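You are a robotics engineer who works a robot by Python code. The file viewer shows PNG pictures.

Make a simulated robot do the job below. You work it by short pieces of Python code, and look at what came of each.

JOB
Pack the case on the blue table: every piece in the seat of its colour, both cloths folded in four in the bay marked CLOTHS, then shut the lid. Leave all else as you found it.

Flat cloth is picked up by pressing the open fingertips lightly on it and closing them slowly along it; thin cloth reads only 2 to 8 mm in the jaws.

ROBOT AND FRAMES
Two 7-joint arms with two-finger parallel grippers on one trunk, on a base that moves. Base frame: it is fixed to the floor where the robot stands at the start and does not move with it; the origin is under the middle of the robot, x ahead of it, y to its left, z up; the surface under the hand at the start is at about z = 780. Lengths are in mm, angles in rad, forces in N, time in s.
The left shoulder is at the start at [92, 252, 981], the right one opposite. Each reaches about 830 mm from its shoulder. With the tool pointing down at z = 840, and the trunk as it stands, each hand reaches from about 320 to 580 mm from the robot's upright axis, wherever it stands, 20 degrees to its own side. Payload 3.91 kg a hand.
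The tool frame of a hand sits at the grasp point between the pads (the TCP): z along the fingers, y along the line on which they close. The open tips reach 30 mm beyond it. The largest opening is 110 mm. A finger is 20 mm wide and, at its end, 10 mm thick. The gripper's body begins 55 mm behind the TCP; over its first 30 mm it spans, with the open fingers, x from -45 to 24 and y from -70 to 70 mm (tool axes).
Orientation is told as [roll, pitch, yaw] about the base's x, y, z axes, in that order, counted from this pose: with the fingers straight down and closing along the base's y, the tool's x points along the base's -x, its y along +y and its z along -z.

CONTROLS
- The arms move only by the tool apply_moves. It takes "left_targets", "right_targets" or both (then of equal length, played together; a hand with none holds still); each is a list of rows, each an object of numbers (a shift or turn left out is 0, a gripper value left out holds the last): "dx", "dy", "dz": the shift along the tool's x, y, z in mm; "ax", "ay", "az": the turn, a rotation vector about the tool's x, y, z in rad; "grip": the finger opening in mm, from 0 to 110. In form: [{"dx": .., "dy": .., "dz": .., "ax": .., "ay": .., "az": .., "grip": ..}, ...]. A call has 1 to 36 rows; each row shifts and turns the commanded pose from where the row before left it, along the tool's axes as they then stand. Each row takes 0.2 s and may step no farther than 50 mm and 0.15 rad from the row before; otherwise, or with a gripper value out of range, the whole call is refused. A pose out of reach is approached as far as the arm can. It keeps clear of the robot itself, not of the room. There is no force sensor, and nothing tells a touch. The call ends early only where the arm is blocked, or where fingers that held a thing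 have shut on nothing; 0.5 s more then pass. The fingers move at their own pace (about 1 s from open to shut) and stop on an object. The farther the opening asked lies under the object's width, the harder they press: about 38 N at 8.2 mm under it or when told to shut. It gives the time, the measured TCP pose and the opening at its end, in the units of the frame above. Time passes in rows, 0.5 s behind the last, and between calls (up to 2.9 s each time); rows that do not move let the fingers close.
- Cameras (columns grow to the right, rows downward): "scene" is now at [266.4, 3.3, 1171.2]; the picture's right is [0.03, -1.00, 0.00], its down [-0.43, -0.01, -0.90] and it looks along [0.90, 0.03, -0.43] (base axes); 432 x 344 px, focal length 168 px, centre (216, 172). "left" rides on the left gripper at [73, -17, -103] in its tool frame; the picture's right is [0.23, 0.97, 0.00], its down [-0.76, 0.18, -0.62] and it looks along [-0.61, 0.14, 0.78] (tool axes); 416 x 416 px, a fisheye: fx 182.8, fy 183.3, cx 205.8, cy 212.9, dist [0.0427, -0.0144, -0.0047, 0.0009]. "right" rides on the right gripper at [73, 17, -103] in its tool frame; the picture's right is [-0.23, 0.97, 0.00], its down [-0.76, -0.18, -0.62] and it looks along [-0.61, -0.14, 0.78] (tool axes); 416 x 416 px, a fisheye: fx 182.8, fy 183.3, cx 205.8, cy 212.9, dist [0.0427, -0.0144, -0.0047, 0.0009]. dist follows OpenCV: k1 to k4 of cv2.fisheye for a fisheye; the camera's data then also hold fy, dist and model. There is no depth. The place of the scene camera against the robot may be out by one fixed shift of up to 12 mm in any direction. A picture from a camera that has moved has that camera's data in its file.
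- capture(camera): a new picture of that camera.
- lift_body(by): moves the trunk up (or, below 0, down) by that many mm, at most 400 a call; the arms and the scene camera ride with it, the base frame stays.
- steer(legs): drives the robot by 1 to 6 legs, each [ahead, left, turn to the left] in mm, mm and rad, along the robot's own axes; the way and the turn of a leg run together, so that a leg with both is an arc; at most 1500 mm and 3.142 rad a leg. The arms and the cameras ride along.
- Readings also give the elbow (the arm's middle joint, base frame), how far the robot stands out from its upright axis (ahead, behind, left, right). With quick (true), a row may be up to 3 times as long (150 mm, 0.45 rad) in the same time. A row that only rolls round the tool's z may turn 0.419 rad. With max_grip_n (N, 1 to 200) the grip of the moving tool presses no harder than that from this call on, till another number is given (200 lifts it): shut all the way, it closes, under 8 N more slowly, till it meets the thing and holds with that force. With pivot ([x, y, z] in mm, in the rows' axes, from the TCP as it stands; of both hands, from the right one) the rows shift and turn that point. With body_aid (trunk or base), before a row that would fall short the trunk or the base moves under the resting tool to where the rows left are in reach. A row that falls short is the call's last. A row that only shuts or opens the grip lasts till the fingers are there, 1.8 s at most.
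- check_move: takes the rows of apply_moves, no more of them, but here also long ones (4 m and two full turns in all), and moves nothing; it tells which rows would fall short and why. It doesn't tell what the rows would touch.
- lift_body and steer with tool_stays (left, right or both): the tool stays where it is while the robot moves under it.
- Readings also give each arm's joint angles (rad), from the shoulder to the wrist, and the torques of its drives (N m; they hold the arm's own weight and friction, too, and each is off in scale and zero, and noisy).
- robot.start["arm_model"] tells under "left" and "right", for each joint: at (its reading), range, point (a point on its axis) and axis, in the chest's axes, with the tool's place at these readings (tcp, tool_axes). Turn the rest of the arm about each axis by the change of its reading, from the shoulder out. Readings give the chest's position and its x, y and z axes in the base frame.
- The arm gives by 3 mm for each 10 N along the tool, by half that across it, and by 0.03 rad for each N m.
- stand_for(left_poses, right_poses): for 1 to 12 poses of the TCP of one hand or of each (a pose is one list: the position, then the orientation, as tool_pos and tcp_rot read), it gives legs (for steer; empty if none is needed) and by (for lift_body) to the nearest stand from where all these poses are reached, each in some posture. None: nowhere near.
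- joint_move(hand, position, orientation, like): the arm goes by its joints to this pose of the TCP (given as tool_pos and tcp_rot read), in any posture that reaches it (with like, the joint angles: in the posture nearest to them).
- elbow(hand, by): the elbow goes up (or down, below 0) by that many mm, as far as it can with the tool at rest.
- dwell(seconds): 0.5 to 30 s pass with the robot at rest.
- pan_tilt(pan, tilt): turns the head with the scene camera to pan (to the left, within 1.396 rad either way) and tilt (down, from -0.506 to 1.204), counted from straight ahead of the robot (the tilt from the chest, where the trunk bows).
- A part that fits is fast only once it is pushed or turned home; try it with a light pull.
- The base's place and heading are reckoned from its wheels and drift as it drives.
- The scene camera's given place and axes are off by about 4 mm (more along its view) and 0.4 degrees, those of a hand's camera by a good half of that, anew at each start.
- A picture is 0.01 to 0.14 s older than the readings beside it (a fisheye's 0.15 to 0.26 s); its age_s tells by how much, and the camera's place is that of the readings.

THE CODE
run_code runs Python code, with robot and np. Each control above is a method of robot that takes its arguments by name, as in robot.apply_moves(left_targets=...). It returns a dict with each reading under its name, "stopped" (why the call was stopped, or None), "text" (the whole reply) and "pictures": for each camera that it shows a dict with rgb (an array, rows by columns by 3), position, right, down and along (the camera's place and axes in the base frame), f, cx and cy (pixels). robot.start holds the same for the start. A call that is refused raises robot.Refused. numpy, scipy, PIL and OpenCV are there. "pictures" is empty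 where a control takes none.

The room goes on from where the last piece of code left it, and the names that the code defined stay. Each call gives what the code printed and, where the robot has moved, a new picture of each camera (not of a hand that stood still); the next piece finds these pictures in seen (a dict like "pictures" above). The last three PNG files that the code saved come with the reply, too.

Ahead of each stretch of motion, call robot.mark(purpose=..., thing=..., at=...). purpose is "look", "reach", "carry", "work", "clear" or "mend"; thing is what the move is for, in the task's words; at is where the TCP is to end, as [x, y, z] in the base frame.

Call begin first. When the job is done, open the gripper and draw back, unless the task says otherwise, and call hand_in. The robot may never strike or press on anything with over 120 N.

Request:
begin()

```text
The code runs in /workdir/runs/start0.
time: 0.0
left_tool_pos: [617.5, 109.7, 1027.7]
left_tcp_rot: [-0.004, -0.005, 0.003]
left_opening: 110.1
left_joint angles: [2.726, 0.22, -1.768, 0.981, 2.032, -1.78, 0.764]
left_joint torques: [18.12, 1.12, 5.35, -0.98, -0.15, -0.11, 0.27]
left_elbow: [382.9, 296.1, 1138.9]
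right_tool_pos: [395.7, -181.8, 1108.9]
right_tcp_rot: [0.004, 0.0, -0.009]
right_opening: 110.1
right_joint angles: [2.843, 0.682, -1.339, 1.801, -0.887, 2.011, -1.794]
right_joint torques: [18.38, -2.4, 4.27, -1.96, -0.01, 0.19, -0.07]
right_elbow: [311.2, -439.0, 1150.1]
trunk travel left (down, up): [-240.0, 274.0]
robot x, y, heading: [-0.7, 4.2, -0.001]
stands out: [670.0, 320.0, 370.0, 510.0]
chest position: [75.6, 0.2, 993.1]
chest axes: [[0.8012, 0.0, -0.5984], [0.0, 1.0, 0.0], [0.5984, 0.0, 0.8012]]
head pan, tilt: [0.031, 0.44]
at 0 s; pictures: scene, right, left
```

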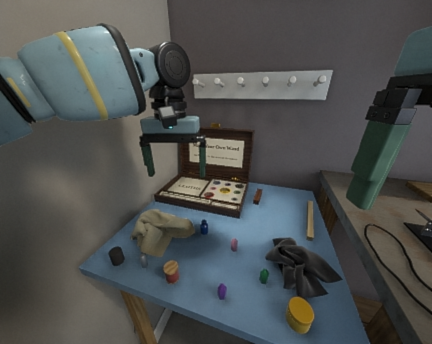

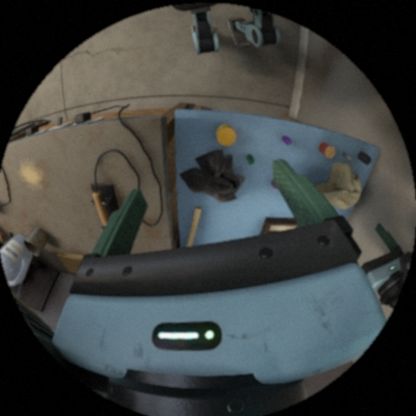

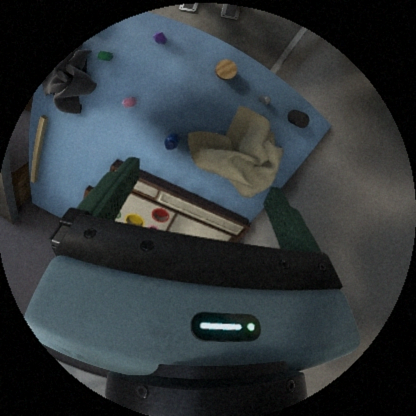

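```python
import json, os
from PIL import Image
S=robot.start
print(S.keys())
for k,v in S.items():
    if k not in('pictures','text'): print(k,v)
print(S['text'])
for c,p in S['pictures'].items():
    print(c,{k:v for k,v in p.items() if k!='rgb'})
def save(p,name,box=None,s=3):
    im=Image.fromarray(np.asarray(p['rgb']).astype('uint8'))
    if box: im=im.crop(box)
    im=im.resize((im.width*s,im.height*s),Image.LANCZOS)
    im.save(name)
save(S['pictures']['scene'],'s.png',(70,110,370,344),4)
save(S['pictures']['left'],'l.png',(0,0,416,300),3)
save(S['pictures']['right'],'r.png',(150,80,400,280),4)
print(os.getcwd(), os.listdir('.'))
```

```text
dict_keys(['stopped', 'text', 'time', 'left_tool_pos', 'left_tcp_rot', 'left_opening', 'left_joint angles', 'left_joint torques', 'left_elbow', 'right_tool_pos', 'right_tcp_rot', 'right_opening', 'right_joint angles', 'right_joint torques', 'right_elbow', 'trunk travel left (down, up)', 'robot x, y, heading', 'stands out', 'chest position', 'chest axes', 'head pan, tilt', 'pictures', 'arm_model'])
stopped None
time 0.0
left_tool_pos [617.5, 109.7, 1027.7]
left_tcp_rot [-0.004, -0.005, 0.003]
left_opening 110.1
left_joint angles [2.726, 0.22, -1.768, 0.981, 2.032, -1.78, 0.764]
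left_joint torques [18.12, 1.12, 5.35, -0.98, -0.15, -0.11, 0.27]
left_elbow [382.9, 296.1, 1138.9]
right_tool_pos [395.7, -181.8, 1108.9]
right_tcp_rot [0.004, 0.0, -0.009]
right_opening 110.1
right_joint angles [2.843, 0.682, -1.339, 1.801, -0.887, 2.011, -1.794]
right_joint torques [18.38, -2.4, 4.27, -1.96, -0.01, 0.19, -0.07]
right_elbow [311.2, -439.0, 1150.1]
trunk travel left (down, up) [-240.0, 274.0]
robot x, y, heading [-0.7, 4.2, -0.001]
stands out [670.0, 320.0, 370.0, 510.0]
chest position [75.6, 0.2, 993.1]
chest axes [[0.8012, 0.0, -0.5984], [0.0, 1.0, 0.0], [0.5984, 0.0, 0.8012]]
head pan, tilt [0.031, 0.44]
arm_model {'left': {'at': [2.7269, 0.21991, -1.76732, 0.98053, 2.03121, -1.78024, 0.76411], 'range': [[-1.15192, 2.96706], [-0.40143, 2.56563], [-2.56563, 2.56563], [0.03491, 2.51327], [-2.86234, 2.86234], [-2.00713, 2.00713], [-3.00197, 3.00197]], 'point': [[20.0, 182.0, 0.0], [20.0, 252.0, 0.0], [59.3, 273.8, 89.2], [158.8, 295.9, 300.8], [207.3, 251.0, 379.5], [299.0, 110.3, 503.7], [332.1, 110.1, 459.8]], 'axis': [[0.0, -1.0, 0.0], [-0.9153, 0.0, 0.4029], [-0.3932, -0.2181, -0.8932], [0.8805, 0.1906, -0.4341], [-0.4389, 0.6738, -0.5944], [-0.5518, -0.7242, -0.4136], [-0.6024, 0.0031, 0.7982]], 'slides': [False, False, False, False, False, False, False], 'tcp': [413.4, 109.7, 352.0], 'tool_axes': [[-0.7982, -0.0031, -0.6024], [-0.0006, 1.0, -0.0044], [0.6024, -0.0031, -0.7982]]}, 'right': {'at': [2.84384, 0.68242, -1.33954, 1.80048, -0.88663, 2.01062, -1.7942], 'range': [[-1.15192, 2.96706], [-0.40143, 2.56563], [-2.56563, 2.56563], [0.03491, 2.51327], [-2.86234, 2.86234], [-2.00713, 2.00713], [-3.00197, 3.00197]], 'point': [[20.0, -182.0, 0.0], [20.0, -252.0, 0.0], [42.7, -315.0, 74.1], [94.6, -439.2, 266.5], [92.1, -366.1, 338.7], [73.3, -182.4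, 436.4], [106.3, -182.3, 392.4]], 'axis': [[0.0, -1.0, 0.0], [0.956, 0.0, -0.2933], [0.2276, -0.6307, 0.7419], [-0.973, -0.1779, 0.1473], [-0.0899, 0.8791, 0.468], [-0.7798, 0.2302, -0.5822], [0.5989, 0.0032, -0.8008]], 'slides': [False, False, False, False, False, False, False], 'tcp': [187.1, -181.8, 284.3], 'tool_axes': [[-0.8008, 0.0089, -0.5988], [0.0052, 1.0, 0.0079], [0.5989, 0.0032, -0.8008]]}}
time: 0.0
left_tool_pos: [617.5, 109.7, 1027.7]
left_tcp_rot: [-0.004, -0.005, 0.003]
left_opening: 110.1
left_joint angles: [2.726, 0.22, -1.768, 0.981, 2.032, -1.78, 0.764]
left_joint torques: [18.12, 1.12, 5.35, -0.98, -0.15, -0.11, 0.27]
left_elbow: [382.9, 296.1, 1138.9]
right_tool_pos: [395.7, -181.8, 1108.9]
right_tcp_rot: [0.004, 0.0, -0.009]
right_opening: 110.1
right_joint angles: [2.843, 0.682, -1.339, 1.801, -0.887, 2.011, -1.794]
right_joint torques: [18.38, -2.4, 4.27, -1.96, -0.01, 0.19, -0.07]
right_elbow: [311.2, -439.0, 1150.1]
trunk travel left (down, up): [-240.0, 274.0]
robot x, y, heading: [-0.7, 4.2, -0.001]
stands out: [670.0, 320.0, 370.0, 510.0]
chest position: [75.6, 0.2, 993.1]
chest axes: [[0.8012, 0.0, -0.5984], [0.0, 1.0, 0.0], [0.5984, 0.0, 0.8012]]
head pan, tilt: [0.031, 0.44]
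scene {'position': array([ 266.4,    3.3, 1171.2]), 'right': array([ 0.0314, -0.9995,  0.    ]), 'down': array([-0.4256, -0.0134, -0.9048]), 'along': array([ 0.9044,  0.0284, -0.4258]), 'f': 167.9, 'cx': 216.0, 'cy': 172.0, 'age_s': 0.101}
right {'position': array([ 322.2, -164.6, 1211.5]), 'right': array([0.236 , 0.9717, 0.004 ]), 'down': array([ 0.7589, -0.1869,  0.6239]), 'along': array([ 0.6069, -0.1442, -0.7815]), 'f': 182.8, 'cx': 205.8, 'cy': 212.9, 'fy': 183.3, 'dist': array([ 0.0427, -0.0144, -0.0047,  0.0009]), 'model': 'fisheye', 'age_s': 0.212}
left {'position': array([ 542.9,   93.8, 1130.8]), 'right': array([-0.2301,  0.9732, -0.004 ]), 'down': array([0.7572, 0.1816, 0.6274]), 'along': array([ 0.6113,  0.1413, -0.7787]), 'f': 182.8, 'cx': 205.8, 'cy': 212.9, 'fy': 183.3, 'dist': array([ 0.0427, -0.0144, -0.0047,  0.0009]), 'model': 'fisheye', 'age_s': 0.251}
/workdir/runs/start0 ['now.json', '.link', 'r.png', '.new', '.mark', 's.png', '.shown', 'l.png', 'printed.txt', 'pics']
at 0 s; pictures: s.png, l.png, r.png
```

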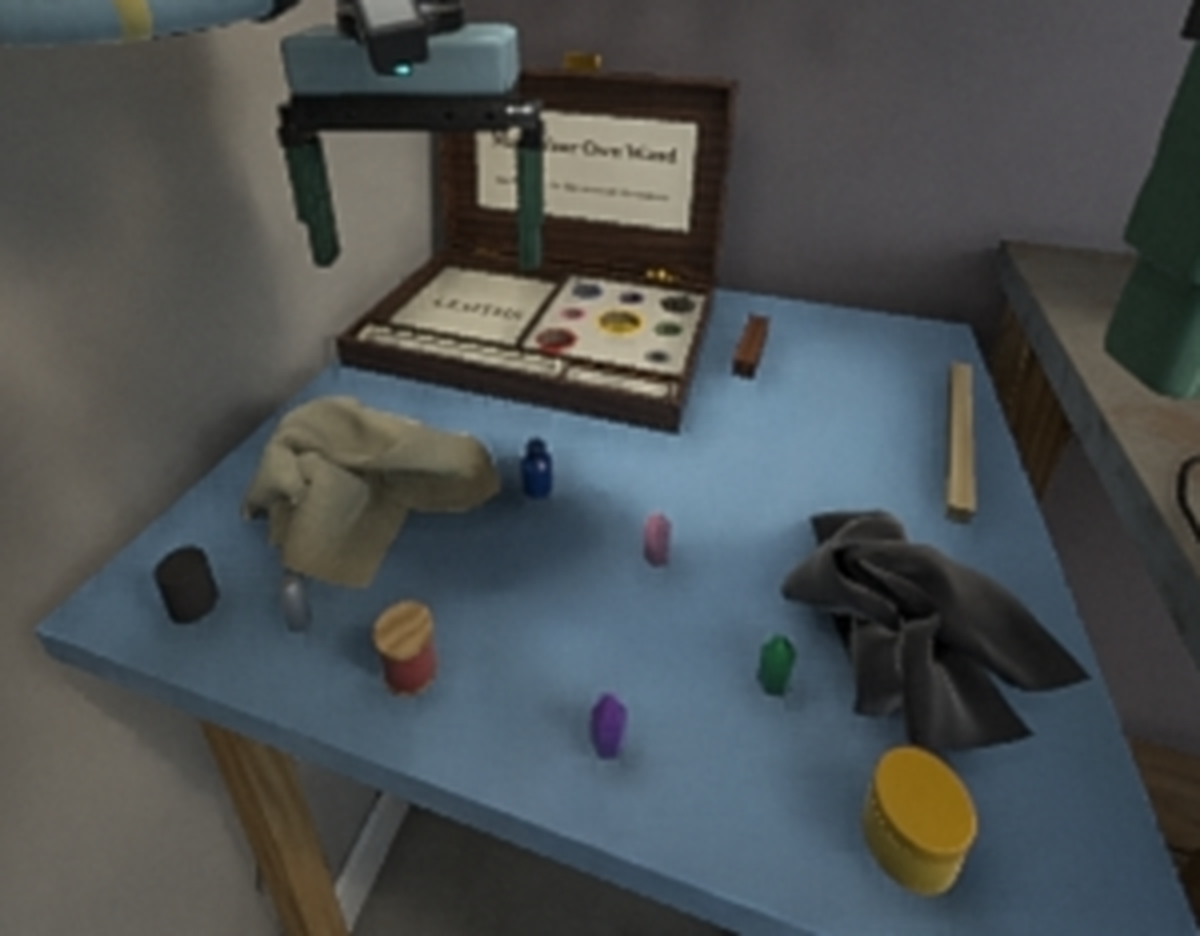

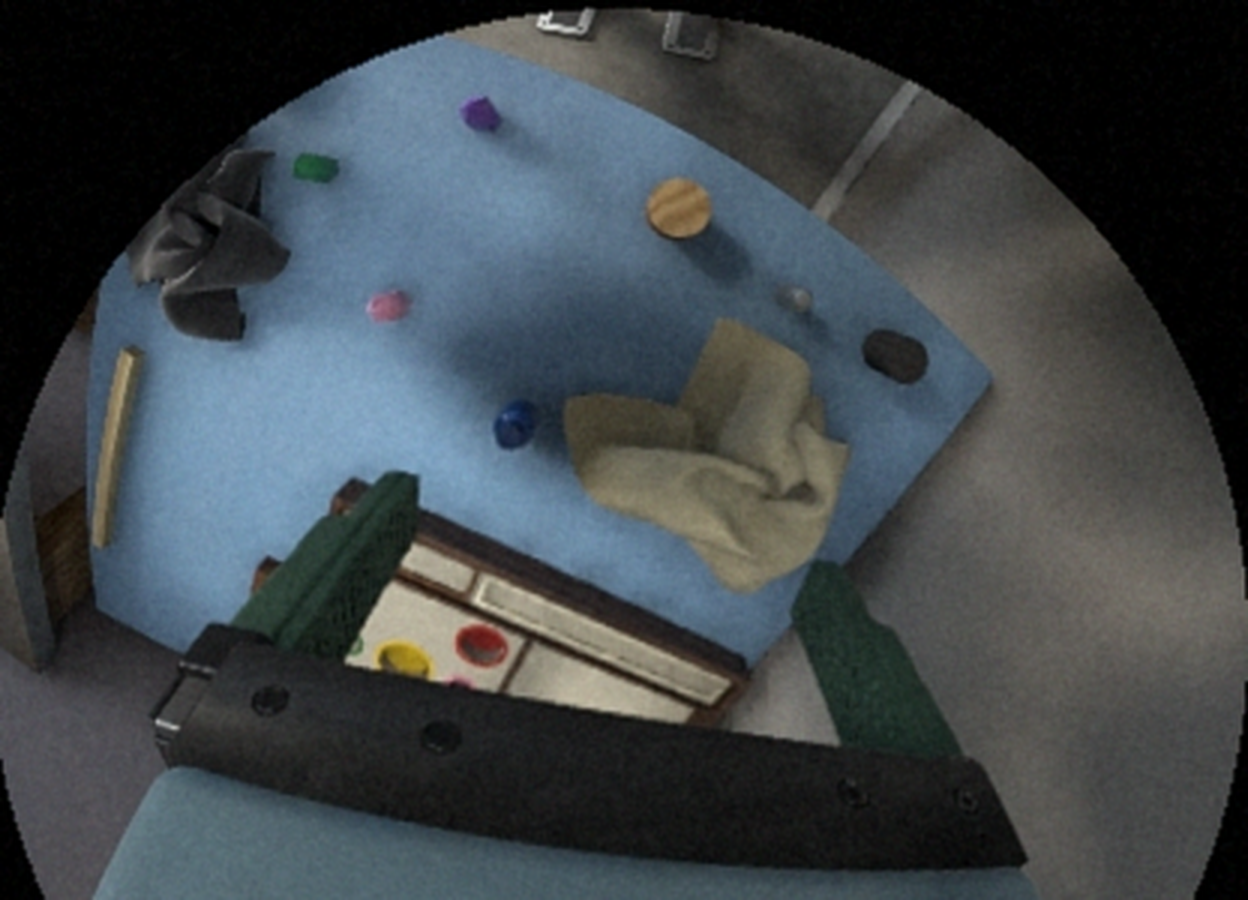

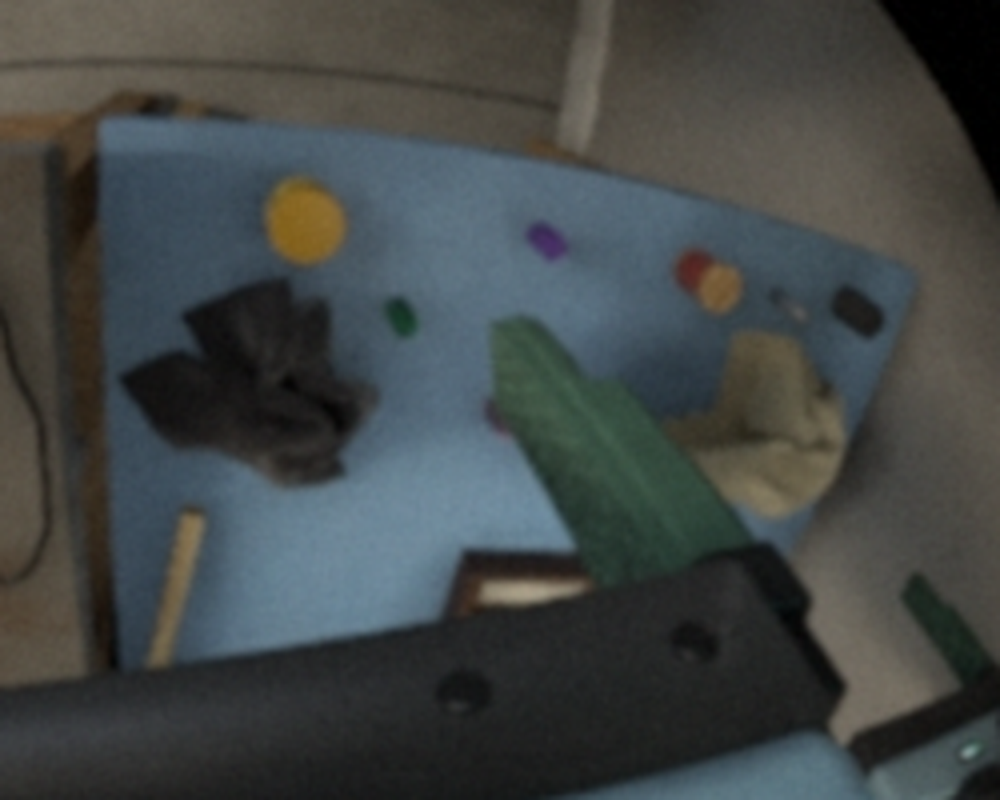

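```python
import cv2
from scipy.spatial.transform import Rotation as Rot
from PIL import ImageDraw
def Rcam(p): return np.array([p['right'],p['down'],p['along']],float)
def proj(p,P):
    P=np.asarray(P,float); q=(P-np.asarray(p['position']))@Rcam(p).T
    if p.get('model')=='fisheye':
        r=np.hypot(q[...,0],q[...,1]); th=np.arctan2(r,q[...,2]); k=p['dist']
        td=th*(1+k[0]*th**2+k[1]*th**4+k[2]*th**6+k[3]*th**8)
        s=td/np.maximum(r,1e-9)
        return np.stack([p['cx']+p['f']*q[...,0]*s,p['cy']+p['fy']*q[...,1]*s],-1)
    z=np.where(q[...,2]>1,q[...,2],1e-3)
    return np.stack([p['cx']+p['f']*q[...,0]/z,p['cy']+p['f']*q[...,1]/z],-1)
def ray(p,uv):
    u,v=uv
    if p.get('model')=='fisheye':
        x=(u-p['cx'])/p['f']; y=(v-p['cy'])/p['fy']; td=np.hypot(x,y); k=p['dist']; th=td
        for _ in range(20):
            th-= (th*(1+k[0]*th**2+k[1]*th**4+k[2]*th**6+k[3]*th**8)-td)/(1+3*k[0]*th**2+5*k[1]*th**4+7*k[2]*th**6+9*k[3]*th**8)
        d=np.array([x/max(td,1e-9)*np.sin(th),y/max(td,1e-9)*np.sin(th),np.cos(th)])
    else: d=np.array([(u-p['cx'])/p['f'],(v-p['cy'])/p['f'],1.])
    d=d@Rcam(p); return d/np.linalg.norm(d)
def onz(p,uv,z):
    d=ray(p,uv); o=np.asarray(p['position'],float); return o+d*(z-o[2])/d[2]
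def tri(obs):
    A=np.zeros((3,3)); b=np.zeros(3)
    for p,uv in obs:
        d=ray(p,uv); M=np.eye(3)-np.outer(d,d); A+=M; b+=M@np.asarray(p['position'])
    X=np.linalg.solve(A,b)
    return X.round(1),[ (proj(p,X)-uv).round(1).tolist() for p,uv in obs]
def ortho(p,z,xr=(350,1150),yr=(-450,450),s=1.2,name=None,grid=50,gain=1.0):
    # up = +x, left = +y
    H=int((xr[1]-xr[0])*s); W=int((yr[1]-yr[0])*s)
    X,Y=np.meshgrid(xr[1]-(np.arange(H)+.5)/s, yr[1]-(np.arange(W)+.5)/s,indexing='ij')
    uv=proj(p,np.stack([X,Y,np.full_like(X,z)],-1)).astype('float32')
    im=cv2.remap(np.asarray(p['rgb']).astype('uint8'),uv[...,0],uv[...,1],cv2.INTER_CUBIC)
    im=np.clip(im*gain,0,255).astype('uint8')
    if name:
        I=Image.fromarray(im); d=ImageDraw.Draw(I,'RGBA')
        if grid:
            for x in range(int(np.ceil(xr[0]/grid)*grid),int(xr[1])+1,grid):
                v=(xr[1]-x)*s; d.line([(0,v),(W,v)],fill=(255,255,255,50)); d.text((2,v-11),str(x),fill=(255,255,0,255))
            for y in range(int(np.ceil(yr[0]/grid)*grid),int(yr[1])+1,grid):
                u=(yr[1]-y)*s; d.line([(u,0),(u,H)],fill=(255,255,255,50)); d.text((u+2,2),str(y),fill=(255,255,0,255))
        I.save(name)
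    return im
P0=S['pictures']
for c in ('scene','left','right'): ortho(P0[c],780,name=c+'.png',gain=1.3)
sc=lambda u,v:(70+u/4-.5,110+v/4-.5)
lf=lambda u,v:(u/3-.5,v/3-.5)
rt=lambda u,v:(150+u/4-.5,80+v/4-.5)
print('corner',tri([(P0['scene'],sc(37,630)),(P0['left'],lf(992,377)),(P0['right'],rt(918,270))]))
print('spool top',tri([(P0['scene'],sc(403,628)),(P0['left'],lf(679,208)),(P0['right'],rt(719,288))]))
print('cloth corner',tri([(P0['scene'],sc(1088,678)),(P0['right'],rt(121,379))]))
print('far corner',tri([(P0['scene'],sc(970,325)),(P0['left'],lf(97,607))]))
print('stick',tri([(P0['scene'],sc(960,510)),(P0['left'],lf(132,352)),(P0['right'],rt(193,512))]))
```

```text
corner (array([528.2, 350.5, 784.8]), [[-1.1, 0.4], [-1.1, -0.4], [0.2, 0.4]])
spool top (array([509.1, 112.9, 821.8]), [[-0.3, 1.1], [-1.7, 0.5], [0.9, 0.2]])
cloth corner (array([ 516.3, -277.8,  784.6]), [[1.2, 1.5], [0.7, 1.0]])
far corner (array([ 889.7, -384.7,  795.8]), [[-0.0, 0.0], [-0.0, 0.0]])
stick (array([ 627. , -256.7,  794.4]), [[1.5, 1.9], [-0.2, 0.3], [1.3, 1.3]])
at 0 s; pictures: scene.png, left.png, right.png
```

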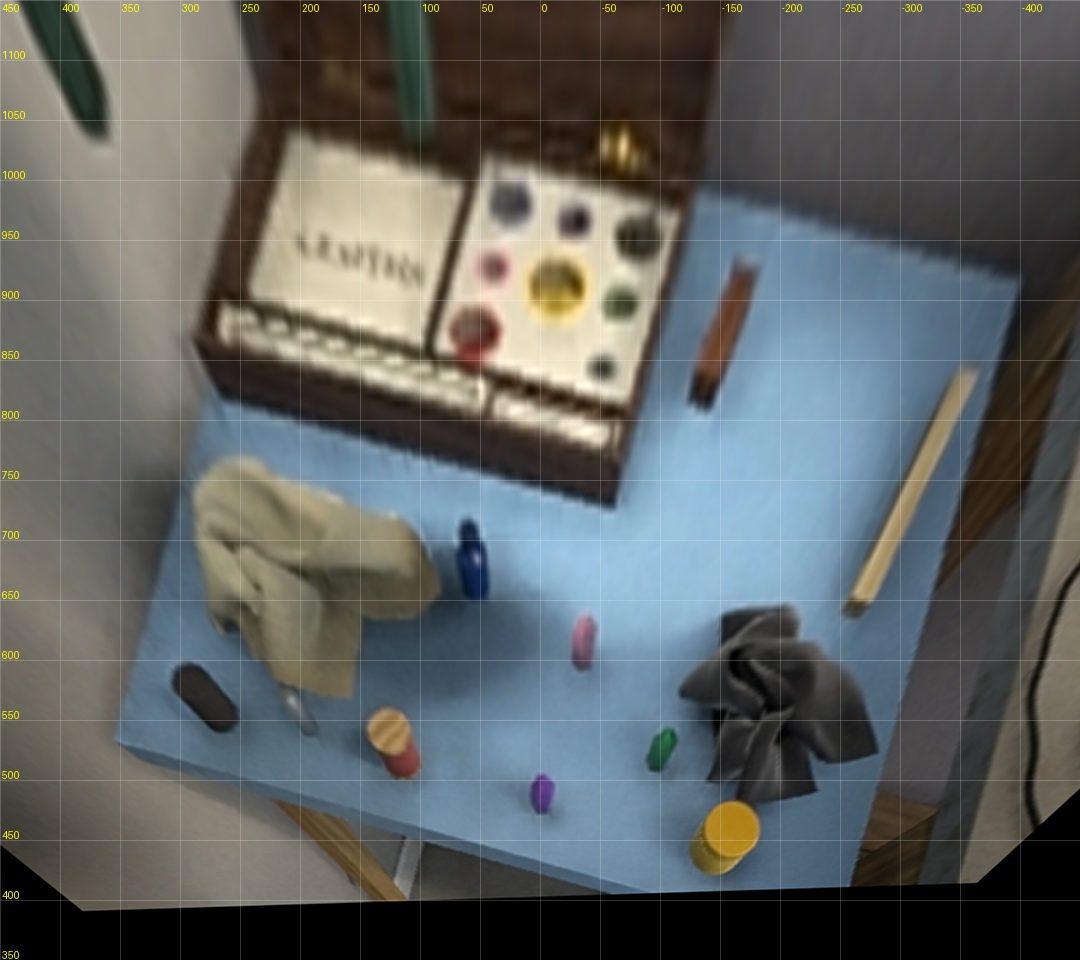

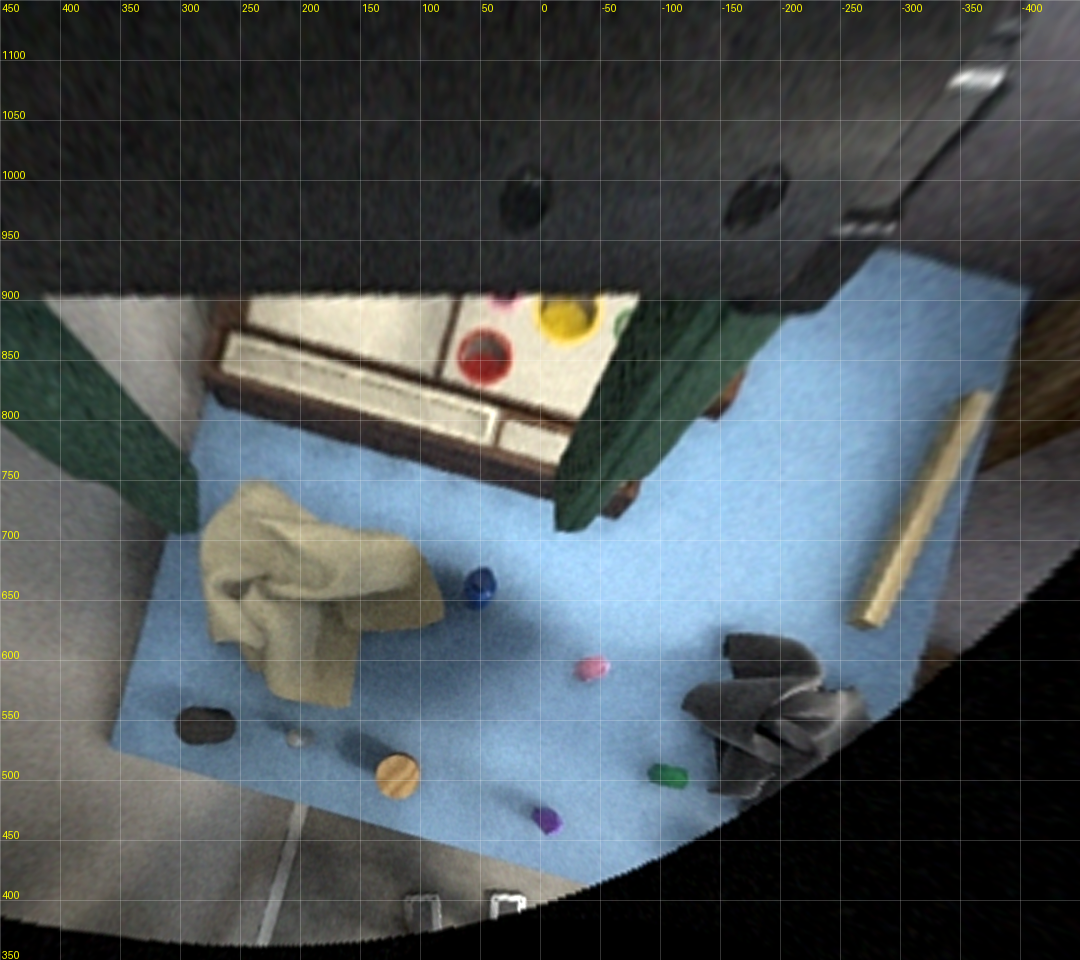

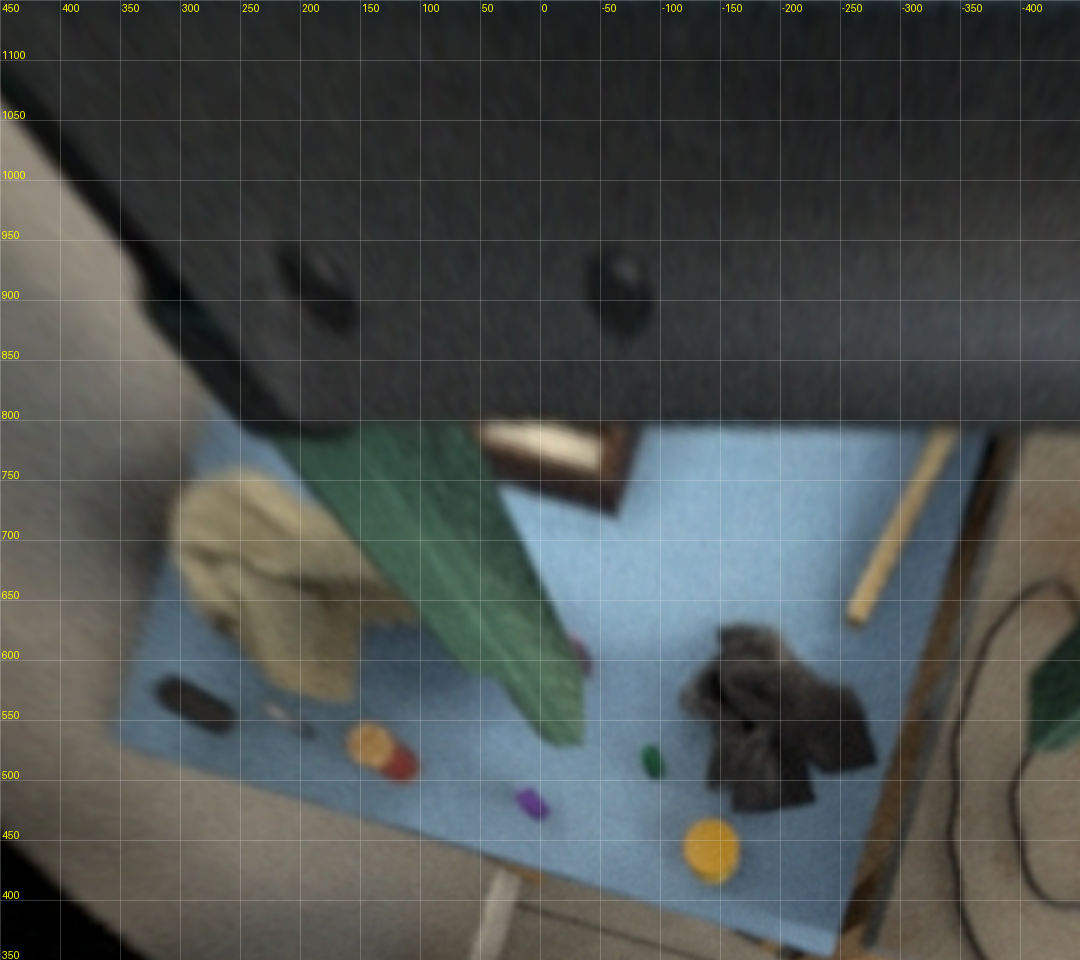

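```python
save(P0['right'],'r.png',(120,0,340,140),5)
save(P0['scene'],'s.png',None,3)
save(P0['scene'],'s2.png',(145,115,275,225),9)
def sf(**k):
    try:
        r=robot.stand_for(**k); return r['text']
    except Exception as e: return str(e)
yaw=-0.277
for name,p in dict(far=[935,25,840,0,0,yaw],far2=[910,-80,840,0,0,yaw],bay=[900,160,840,0,0,yaw],near=[445,-140,810,0,0,yaw],blk=[548,268,810,0,0,yaw],tilt=[935,25,840,0,-0.5,yaw]).items():
    print(name,'L',sf(left_poses=[p]))
    print(name,'R',sf(right_poses=[p]))
```

```text
far L legs: [[300.0, 75.0, 0.0], [0.0, 0.0, -0.524]]
by: 0.0
far R legs: [[225.0, 75.0, 0.0], [0.0, 0.0, 0.524]]
by: 0.0
far2 L legs: [[150.0, 0.0, 0.0], [0.0, 0.0, -1.047]]
by: 0.0
far2 R legs: [[225.0, 75.0, 0.0], [0.0, 0.0, 0.524]]
by: 0.0
bay L legs: [[300.0, 75.0, 0.0], [0.0, 0.0, -0.262]]
by: 0.0
bay R legs: [[150.0, 75.0, 0.0], [0.0, 0.0, 1.047]]
by: 0.0
near L legs: [[0.0, -75.0, 0.0]]
by: 0.0
near R legs: []
by: 0.0
blk L legs: []
by: 0.0
blk R legs: [[150.0, 150.0, 0.0]]
by: 0.0
tilt L legs: [[150.0, 0.0, 0.0], [0.0, 0.0, -0.524]]
by: 0.0
tilt R legs: [[300.0, 75.0, 0.0]]
by: 0.0
at 0 s; pictures: scene, r.png, s.png, s2.png
```

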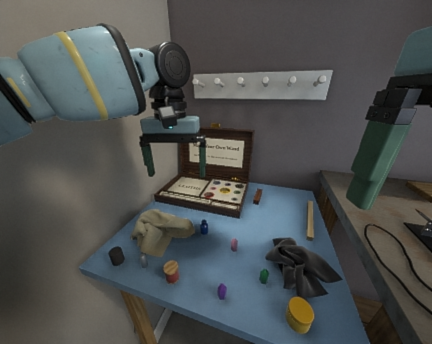

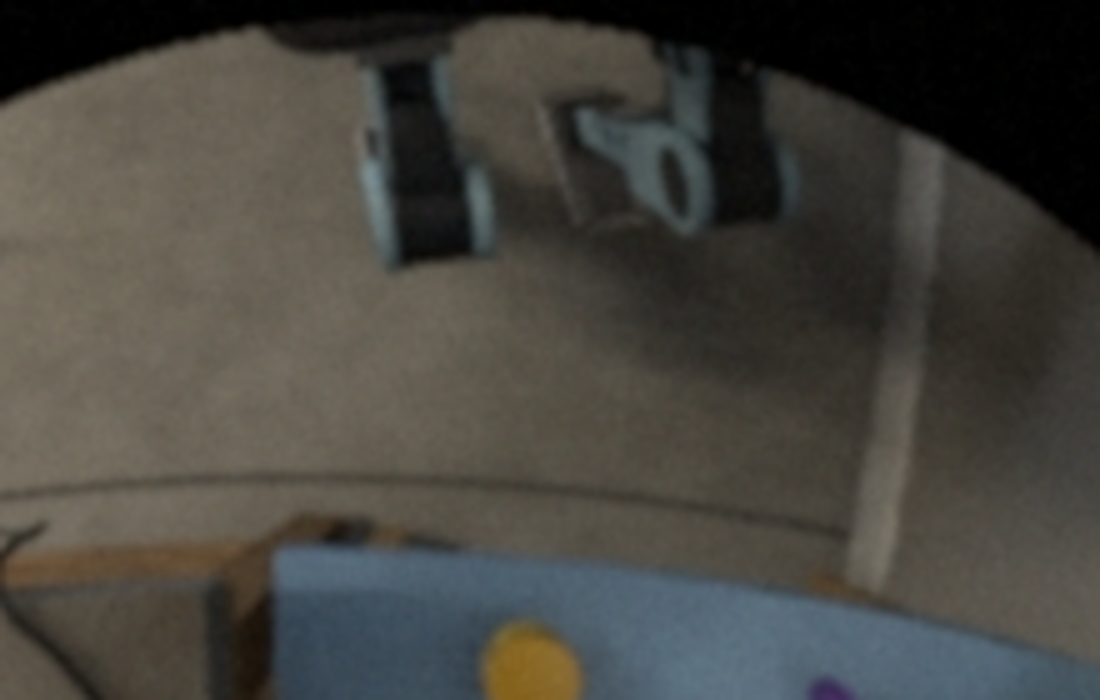

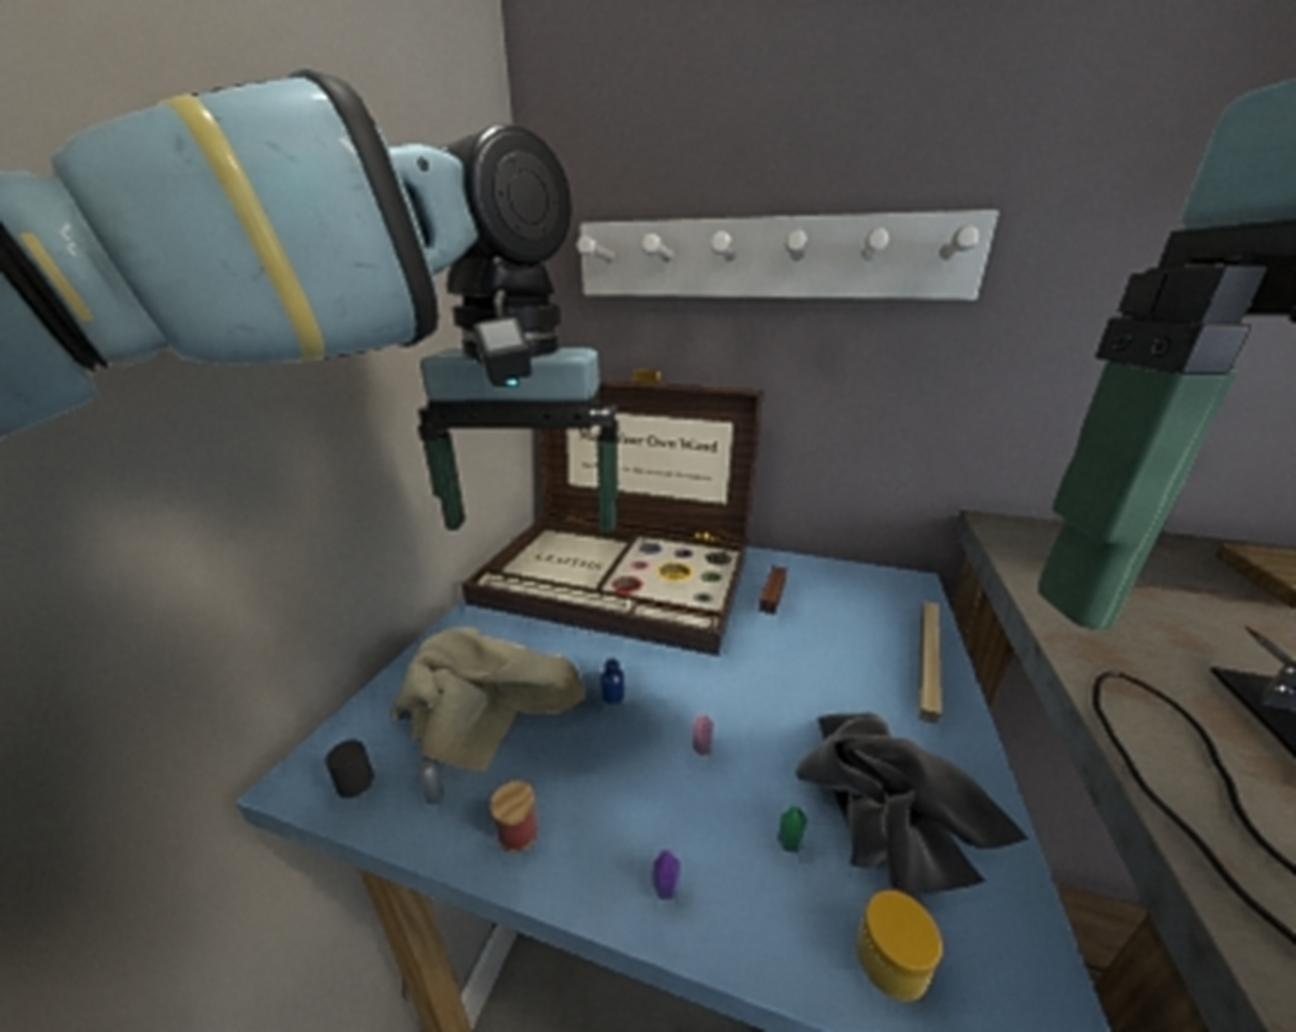

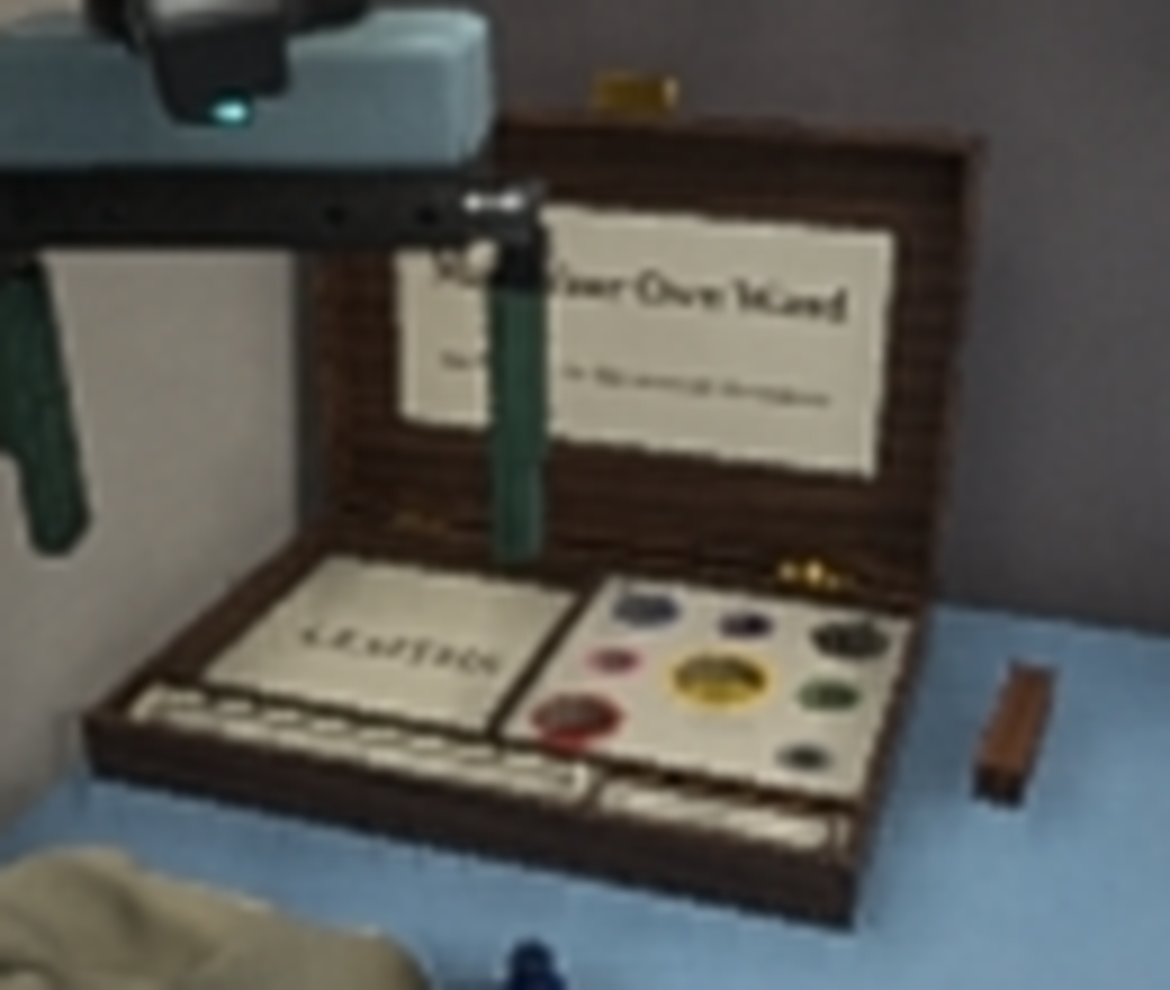

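```python
R0=np.array([[-1,0,0],[0,1,0],[0,0,-1.]])
def rpy2R(r): return Rot.from_euler('xyz',r).as_matrix()@R0
def R2rpy(R): return Rot.from_matrix(R@R0.T).as_euler('xyz')
AM=S['arm_model']
def fk(h,q,full=False):
    m=AM[h]; R=np.eye(3); t=np.zeros(3); pts=[]; ax=[]
    for i in range(7):
        a=np.array(m['axis'][i]); a=a/np.linalg.norm(a); p=np.array(m['point'][i])
        pts.append(R@p+t); ax.append(R@a)
        Ri=Rot.from_rotvec(a*(q[i]-m['at'][i])).as_matrix()
        t=R@(p-Ri@p)+t; R=R@Ri
    P=R@np.array(m['tcp'])+t; Rt=R@np.array(m['tool_axes']).T
    return (P,Rt,np.array(pts),np.array(ax)) if full else (P,Rt)
def chest(st): return np.array(st['chest position']),np.array(st['chest axes']).T
c,Cx=chest(S)
for h in('left','right'):
    P,Rt,pts,ax=fk(h,S[h+'_joint angles'],True); print(Cx@P+c,(Cx@Rt).round(2),(pts@Cx.T+c).round())
def rows_between(p0,Ra,p1,Rb,n):
    rows=[]; rv=Rot.from_matrix(Ra.T@Rb).as_rotvec()/n; R=Ra.copy(); d=(np.array(p1,float)-p0)/n
    for i in range(n):
        l=R.T@d; rows.append(dict(dx=l[0],dy=l[1],dz=l[2],ax=rv[0],ay=rv[1],az=rv[2])); R=R@Rot.from_rotvec(rv).as_matrix()
    return rows
pL=np.array(S['left_tool_pos']); RL=rpy2R(S['left_tcp_rot'])
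rows=rows_between(pL,RL,[550,200,830],RL,5)+rows_between(np.array([550,200,830.]),RL,[790,200,830],RL,12)
r=robot.check_move(left_targets=rows); print(r['text'])
pR=np.array(S['right_tool_pos']); RR=rpy2R(S['right_tcp_rot'])
rows=rows_between(pR,RR,[550,-200,830],RR,8)+rows_between(np.array([550,-200,830.]),RR,[790,-200,830],RR,12)
r=robot.check_move(right_targets=rows); print(r)
```

```text
[ 617.40419866  109.87725394 1027.05679145] [[-1. -0.  0.]
 [-0.  1. -0.]
 [-0. -0. -1.]] [[  92.  182.  981.]
 [  92.  252.  981.]
 [ 177.  274. 1029.]
 [ 383.  296. 1139.]
 [ 469.  251. 1173.]
 [ 617.  110. 1217.]
 [ 617.  110. 1162.]]
[ 395.60762338 -181.50209479 1108.6901483 ] [[-1.    0.01  0.  ]
 [ 0.01  1.    0.  ]
 [-0.    0.   -1.  ]] [[  92. -182.  981.]
 [  92. -252.  981.]
 [ 154. -315. 1027.]
 [ 311. -439. 1150.]
 [ 352. -366. 1209.]
 [ 395. -182. 1299.]
 [ 396. -182. 1244.]]
left hand would fall short: row 15, 16, 17 (row 15: the arm is stretched; short by 18.0 mm and 0.0 rad; no clear posture reaches the last pose from here; it does with the base 100.0 mm ahead and 0.0 to the left and the trunk moved by -150.0; with body_aid the robot looks for a place from which the rows are in reach)
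{'stopped': None, 'text': 'right hand would fall short: row 18, 19, 20 (row 18: the arm is stretched; short by 19.0 mm and 0.0 rad; no clear posture reaches the last pose from here; it does with the base 100.0 mm ahead and 0.0 to the left and the trunk moved by -150.0; with body_aid the robot looks for a place from which the rows are in reach)', 'right hand would fall short': 'row 18, 19, 20 (row 18: the arm is stretched; short by 19.0 mm and 0.0 rad; no clear posture reaches the last pose from here; it does with the base 100.0 mm ahead and 0.0 to the left and the trunk moved by -150.0; with body_aid the robot looks for a place from which the rows are in reach)', 'pictures': {}}
at 0 s; pictures: scene
```

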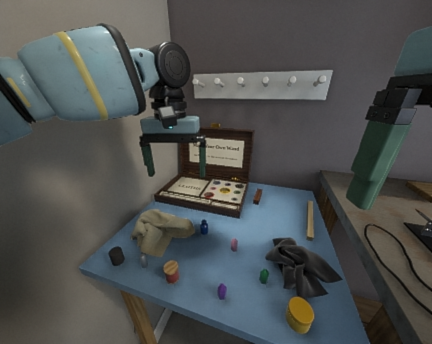

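```python
robot.mark(purpose='look',thing='room for the knees under the blue table',at=S['left_tool_pos'])
r=robot.pan_tilt(pan=0.0,tilt=1.15); print(r['text'])
P1=r['pictures']['scene'] if 'scene' in r['pictures'] else robot.capture(camera='scene')['pictures']['scene']
print({k:v for k,v in P1.items() if k!='rgb'})
save(P1,'s.png',None,3)
```

```text
time: 1.1
left_tool_pos: [617.5, 109.7, 1027.7]
left_tcp_rot: [-0.004, -0.005, 0.003]
left_opening: 110.1
left_joint angles: [2.726, 0.22, -1.768, 0.981, 2.032, -1.78, 0.764]
left_joint torques: [18.12, 1.02, 5.24, -1.28, -0.1, -0.13, 0.16]
left_elbow: [382.9, 296.1, 1138.9]
right_tool_pos: [395.7, -181.8, 1108.8]
right_tcp_rot: [0.004, 0.0, -0.009]
right_opening: 110.1
right_joint angles: [2.843, 0.682, -1.339, 1.801, -0.887, 2.011, -1.794]
right_joint torques: [18.9, -2.07, 4.2, -2.07, 0.03, 0.22, -0.11]
right_elbow: [311.2, -439.0, 1150.1]
trunk travel left (down, up): [-240.0, 274.0]
robot x, y, heading: [-0.7, 4.2, -0.001]
stands out: [670.0, 320.0, 370.0, 510.0]
chest position: [75.6, 0.2, 993.1]
chest axes: [[0.8012, 0.0, -0.5984], [0.0, 1.0, 0.0], [0.5984, 0.0, 0.8012]]
head pan, tilt: [0.023, 0.618]
cut short: leg 1
{'position': array([ 261. ,    2.3, 1153.2]), 'right': array([ 0.0236, -0.9997,  0.    ]), 'down': array([-0.5786, -0.0136, -0.8155]), 'along': array([ 0.8153,  0.0192, -0.5788]), 'f': 167.9, 'cx': 216.0, 'cy': 172.0, 'age_s': 0.084}
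at 1 s; pictures: scene, s.png
```

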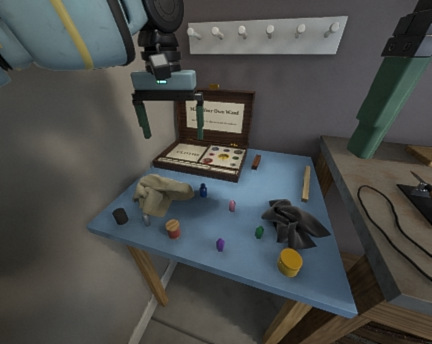

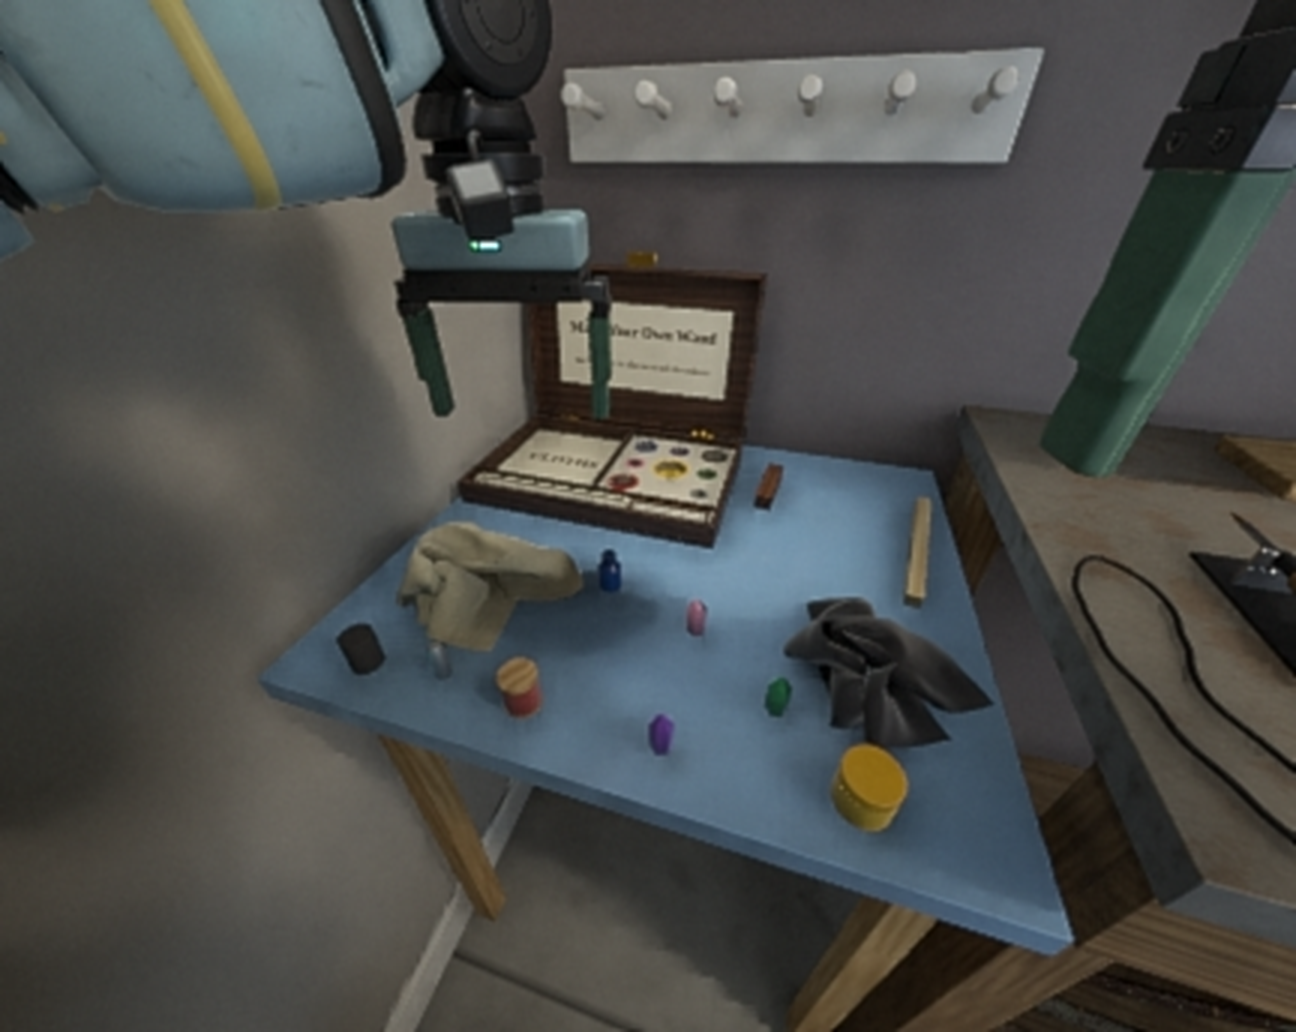

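```python
print(r['stopped'])
TH=-0.277
def toT(P):
    P=np.asarray(P,float); c,s=np.cos(TH),np.sin(TH)
    return np.stack([P[...,0]*c+P[...,1]*s,-P[...,0]*s+P[...,1]*c,P[...,2]],-1)
def frT(P):
    P=np.asarray(P,float); c,s=np.cos(TH),np.sin(TH)
    return np.stack([P[...,0]*c-P[...,1]*s,P[...,0]*s+P[...,1]*c,P[...,2]],-1)
np.set_printoptions(suppress=True,precision=3,linewidth=150)
t3=lambda u,v:(u/3-.5,v/3-.5)
for n,uv,z in [('NL',(262,680),783),('NR',(1074,938),783),('FR',(932,470),783),('legfoot',(497,920),0),('legfoot',(475,905),0),('legfoot',(505,900),0),('base',(415,1031),0),('base',(530,795),0),('basetop',(385,1031),90),('basetop',(512,782),90),('caseFR',(713,545),783),('caseFL',(465,503),783)]:
    print(n,toT(onz(P1,t3(*uv),z)).round())
def onplaneT(p,uv,ax,val):
    d=toT(ray(p,uv)); o=toT(p['position']); return o+d*(val-o[ax])/d[ax]
for n,uv in [('Rleg inner back',(866,897)),('Rleg inner front',(888,905)),('Rleg outer front',(937,920)),('Rleg inner back',(795,1003)),('Rleg inner front',(803,1028)),('Lleg',(382,738)),('Lleg',(400,743)),('Lleg',(425,750))]:
    print(n,[onplaneT(P1,t3(*uv),0,u).round() for u in (440,480)])
print('wall corner',[onplaneT(P0['scene'],t3(*uv),0,u).round() for uv in [(503,0),(535,510)] for u in (990,1010)])
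print('rail',[onplaneT(P1,t3(*uv),0,990).round() for uv in [(570,162),(1008,162),(1044,48)]])
print('bench',[onplaneT(P1,t3(*uv),0,995).round() for uv in [(965,407)]],[toT(onz(P1,t3(1203,878),z)).round() for z in (800,830,860)])
r5=lambda u,v:(120+u/5-.5,v/5-.5)
for uv in [(385,268),(495,255),(690,237),(795,210),(585,228),(650,220)]:
    print('knee',[onz(P0['right'],r5(*uv),z).round() for z in (0,400,500,600)])
for uv in [(540,28),(585,35),(665,50),(712,58)]: print('foot',onz(P0['left'],lf(*uv),20).round())
```

```text
None
NL [414. 479. 783.]
NR [ 417. -134.  783.]
FR [ 986. -132.  783.]
legfoot [482. 443.   0.]
legfoot [490. 495.   0.]
legfoot [514. 445.   0.]
base [314. 492.  -0.]
base [704. 493.   0.]
basetop [296. 502.  90.]
basetop [681. 509.  90.]
caseFR [717. 140. 783.]
caseFL [708. 471. 783.]
Rleg inner back [array([440., -42., 691.]), array([480., -66., 594.])]
Rleg inner front [array([440., -58., 690.]), array([480., -86., 593.])]
Rleg outer front [array([440., -91., 692.]), array([ 480., -126.,  595.])]
Rleg inner back [array([440., -41., 373.]), array([480., -65., 208.])]
Rleg inner front [array([440., -63., 291.]), array([480., -92., 109.])]
Lleg [array([440., 410., 686.]), array([480., 481., 587.])]
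Lleg [array([440., 388., 688.]), array([480., 454., 590.])]
Lleg [array([440., 358., 691.]), array([480., 418., 594.])]
wall corner [array([ 990.,  498., 1482.]), array([1010.,  510., 1490.]), array([990., 529., 792.]), array([1010.,  542.,  782.])]
rail [array([ 990.,  412., 1151.]), array([ 990.,  -97., 1151.]), array([ 990.,  -95., 1241.])]
bench [array([ 995., -145.,  879.])] [array([ 466., -209.,  800.]), array([ 447., -185.,  830.]), array([ 429., -161.,  860.])]
knee [array([  96., -160.,    0.]), array([ 171., -162.,  400.]), array([ 190., -162.,  500.]), array([ 208., -163.,  600.])]
knee [array([109., -32.,   0.]), array([180., -76., 400.]), array([197., -87., 500.]), array([215., -98., 600.])]
knee [array([119., 205.,   0.]), array([186.,  83., 400.]), array([203.,  52., 500.]), array([219.,  22., 600.])]
knee [array([ 88., 348.,   0.]), array([165., 179., 400.]), array([185., 136., 500.]), array([204.,  94., 600.])]
knee [array([92., 80.,  0.]), array([168.,  -0., 400.]), array([187., -21., 500.]), array([206., -41., 600.])]
knee [array([ 91., 160.,   0.]), array([168.,  53., 400.]), array([187.,  26., 500.]), array([206.,  -1., 600.])]
foot [ 100. -159.   20.]
foot [104. -76.  20.]
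foot [105.  69.  20.]
foot [ 96. 152.  20.]
at 1 s; pictures: none, as the robot has not moved
```

```python
s9=lambda u,v:(145+(u+.5)/9-.5,115+(v+.5)/9-.5)
l3=lambda u,v:((u+.5)/3-.5,(v+.5)/3-.5)
def triT(obs):
    X,e=tri(obs); return toT(X).round(1),e
print('red',triT([(P0['scene'],s9(577,716)),(P0['left'],l3(482,645))]))
print('yellow',triT([(P0['scene'],s9(722,680)),(P0['left'],l3(405,660))]))
print('FLtop',triT([(P0['scene'],s9(82,715)),(P0['left'],l3(752,676))]))
for n,uv in dict(blue=(645,608),purple=(745,625),black=(851,638),pink=(613,660),yellow=(722,680),green=(830,694),red=(577,716),grey=(806,757),bayFL=(200,680),bayFR=(490,730),bayBR=(580,590),bayBL=(330,557),FRtop=(858,875),FLtop=(82,715)).items():
    print(n,[toT(onz(P0['scene'],s9(*uv),z)).round() for z in (800,810,820)])
print('bottom FR',toT(onz(P0['scene'],s9(853,925),783)).round(), 'FL',toT(onz(P0['scene'],s9(92,778),783)).round())
for n,uv in dict(lidTRout=(988,140),lidTRin=(968,145),hinge=(925,610),lidBR=(935,590),FRtop=(858,875)).items():
    print(n,[onplaneT(P0['scene'],s9(*uv),1,v).round() for v in (135,140,145)])
print('bench corner',triT([(P1,t3(1203,878)),(P0['right'],r5(215,580))]))
save(P1,'s2.png',(140,75,270,190),9)
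```

```text
red (array([777.6, 273.4, 812.7]), [[-0.2, 0.1], [-0.4, 0.1]])
yellow (array([826.6, 221.6, 811.5]), [[-0.3, 0.2], [-0.5, 0.3]])
FLtop (array([688.9, 458.4, 832.1]), [[-0.3, -0.1], [-0.5, -0.1]])
blue [array([903., 281., 800.]), array([886., 276., 810.]), array([868., 270., 820.])]
purple [array([901., 228., 800.]), array([884., 224., 810.]), array([867., 220., 820.])]
black [array([905., 175., 800.]), array([887., 173., 810.]), array([870., 170., 820.])]
pink [array([849., 280., 800.]), array([833., 275., 810.]), array([817., 269., 820.])]
yellow [array([847., 226., 800.]), array([831., 222., 810.]), array([815., 218., 820.])]
green [array([850., 175., 800.]), array([834., 172., 810.]), array([818., 170., 820.])]
red [array([797., 280., 800.]), array([783., 274., 810.]), array([768., 269., 820.])]
grey [array([797., 175., 800.]), array([782., 172., 810.]), array([767., 169., 820.])]
bayFL [array([773., 459., 800.]), array([759., 449., 810.]), array([745., 438., 820.])]
bayFR [array([775., 313., 800.]), array([761., 306., 810.]), array([747., 300., 820.])]
bayBR [array([911., 320., 800.]), array([894., 313., 810.]), array([876., 307., 820.])]
bayBL [array([906., 463., 800.]), array([889., 452., 810.]), array([871., 442., 820.])]
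FRtop [array([725., 139., 800.]), array([712., 137., 810.]), array([699., 136., 820.])]
FLtop [array([730., 493., 800.]), array([717., 482., 810.]), array([705., 471., 820.])]
bottom FR [716. 138. 783.] FL [710. 476. 783.]
lidTRout [array([ 937.,  135., 1039.]), array([ 995.,  140., 1028.]), array([1052.,  145., 1017.])]
lidTRin [array([ 852.,  135., 1053.]), array([ 903.,  140., 1043.]), array([ 953.,  145., 1033.])]
hinge [array([848., 135., 852.]), array([899., 140., 825.]), array([949., 145., 798.])]
lidBR [array([886., 135., 843.]), array([939., 140., 815.]), array([993., 145., 787.])]
FRtop [array([695., 135., 823.]), array([733., 140., 794.]), array([770., 145., 764.])]
bench corner (array([ 405.6, -137.4,  893.1]), [[3.9, 3.5], [1.6, 1.8]])
at 1 s; pictures: s2.png
```

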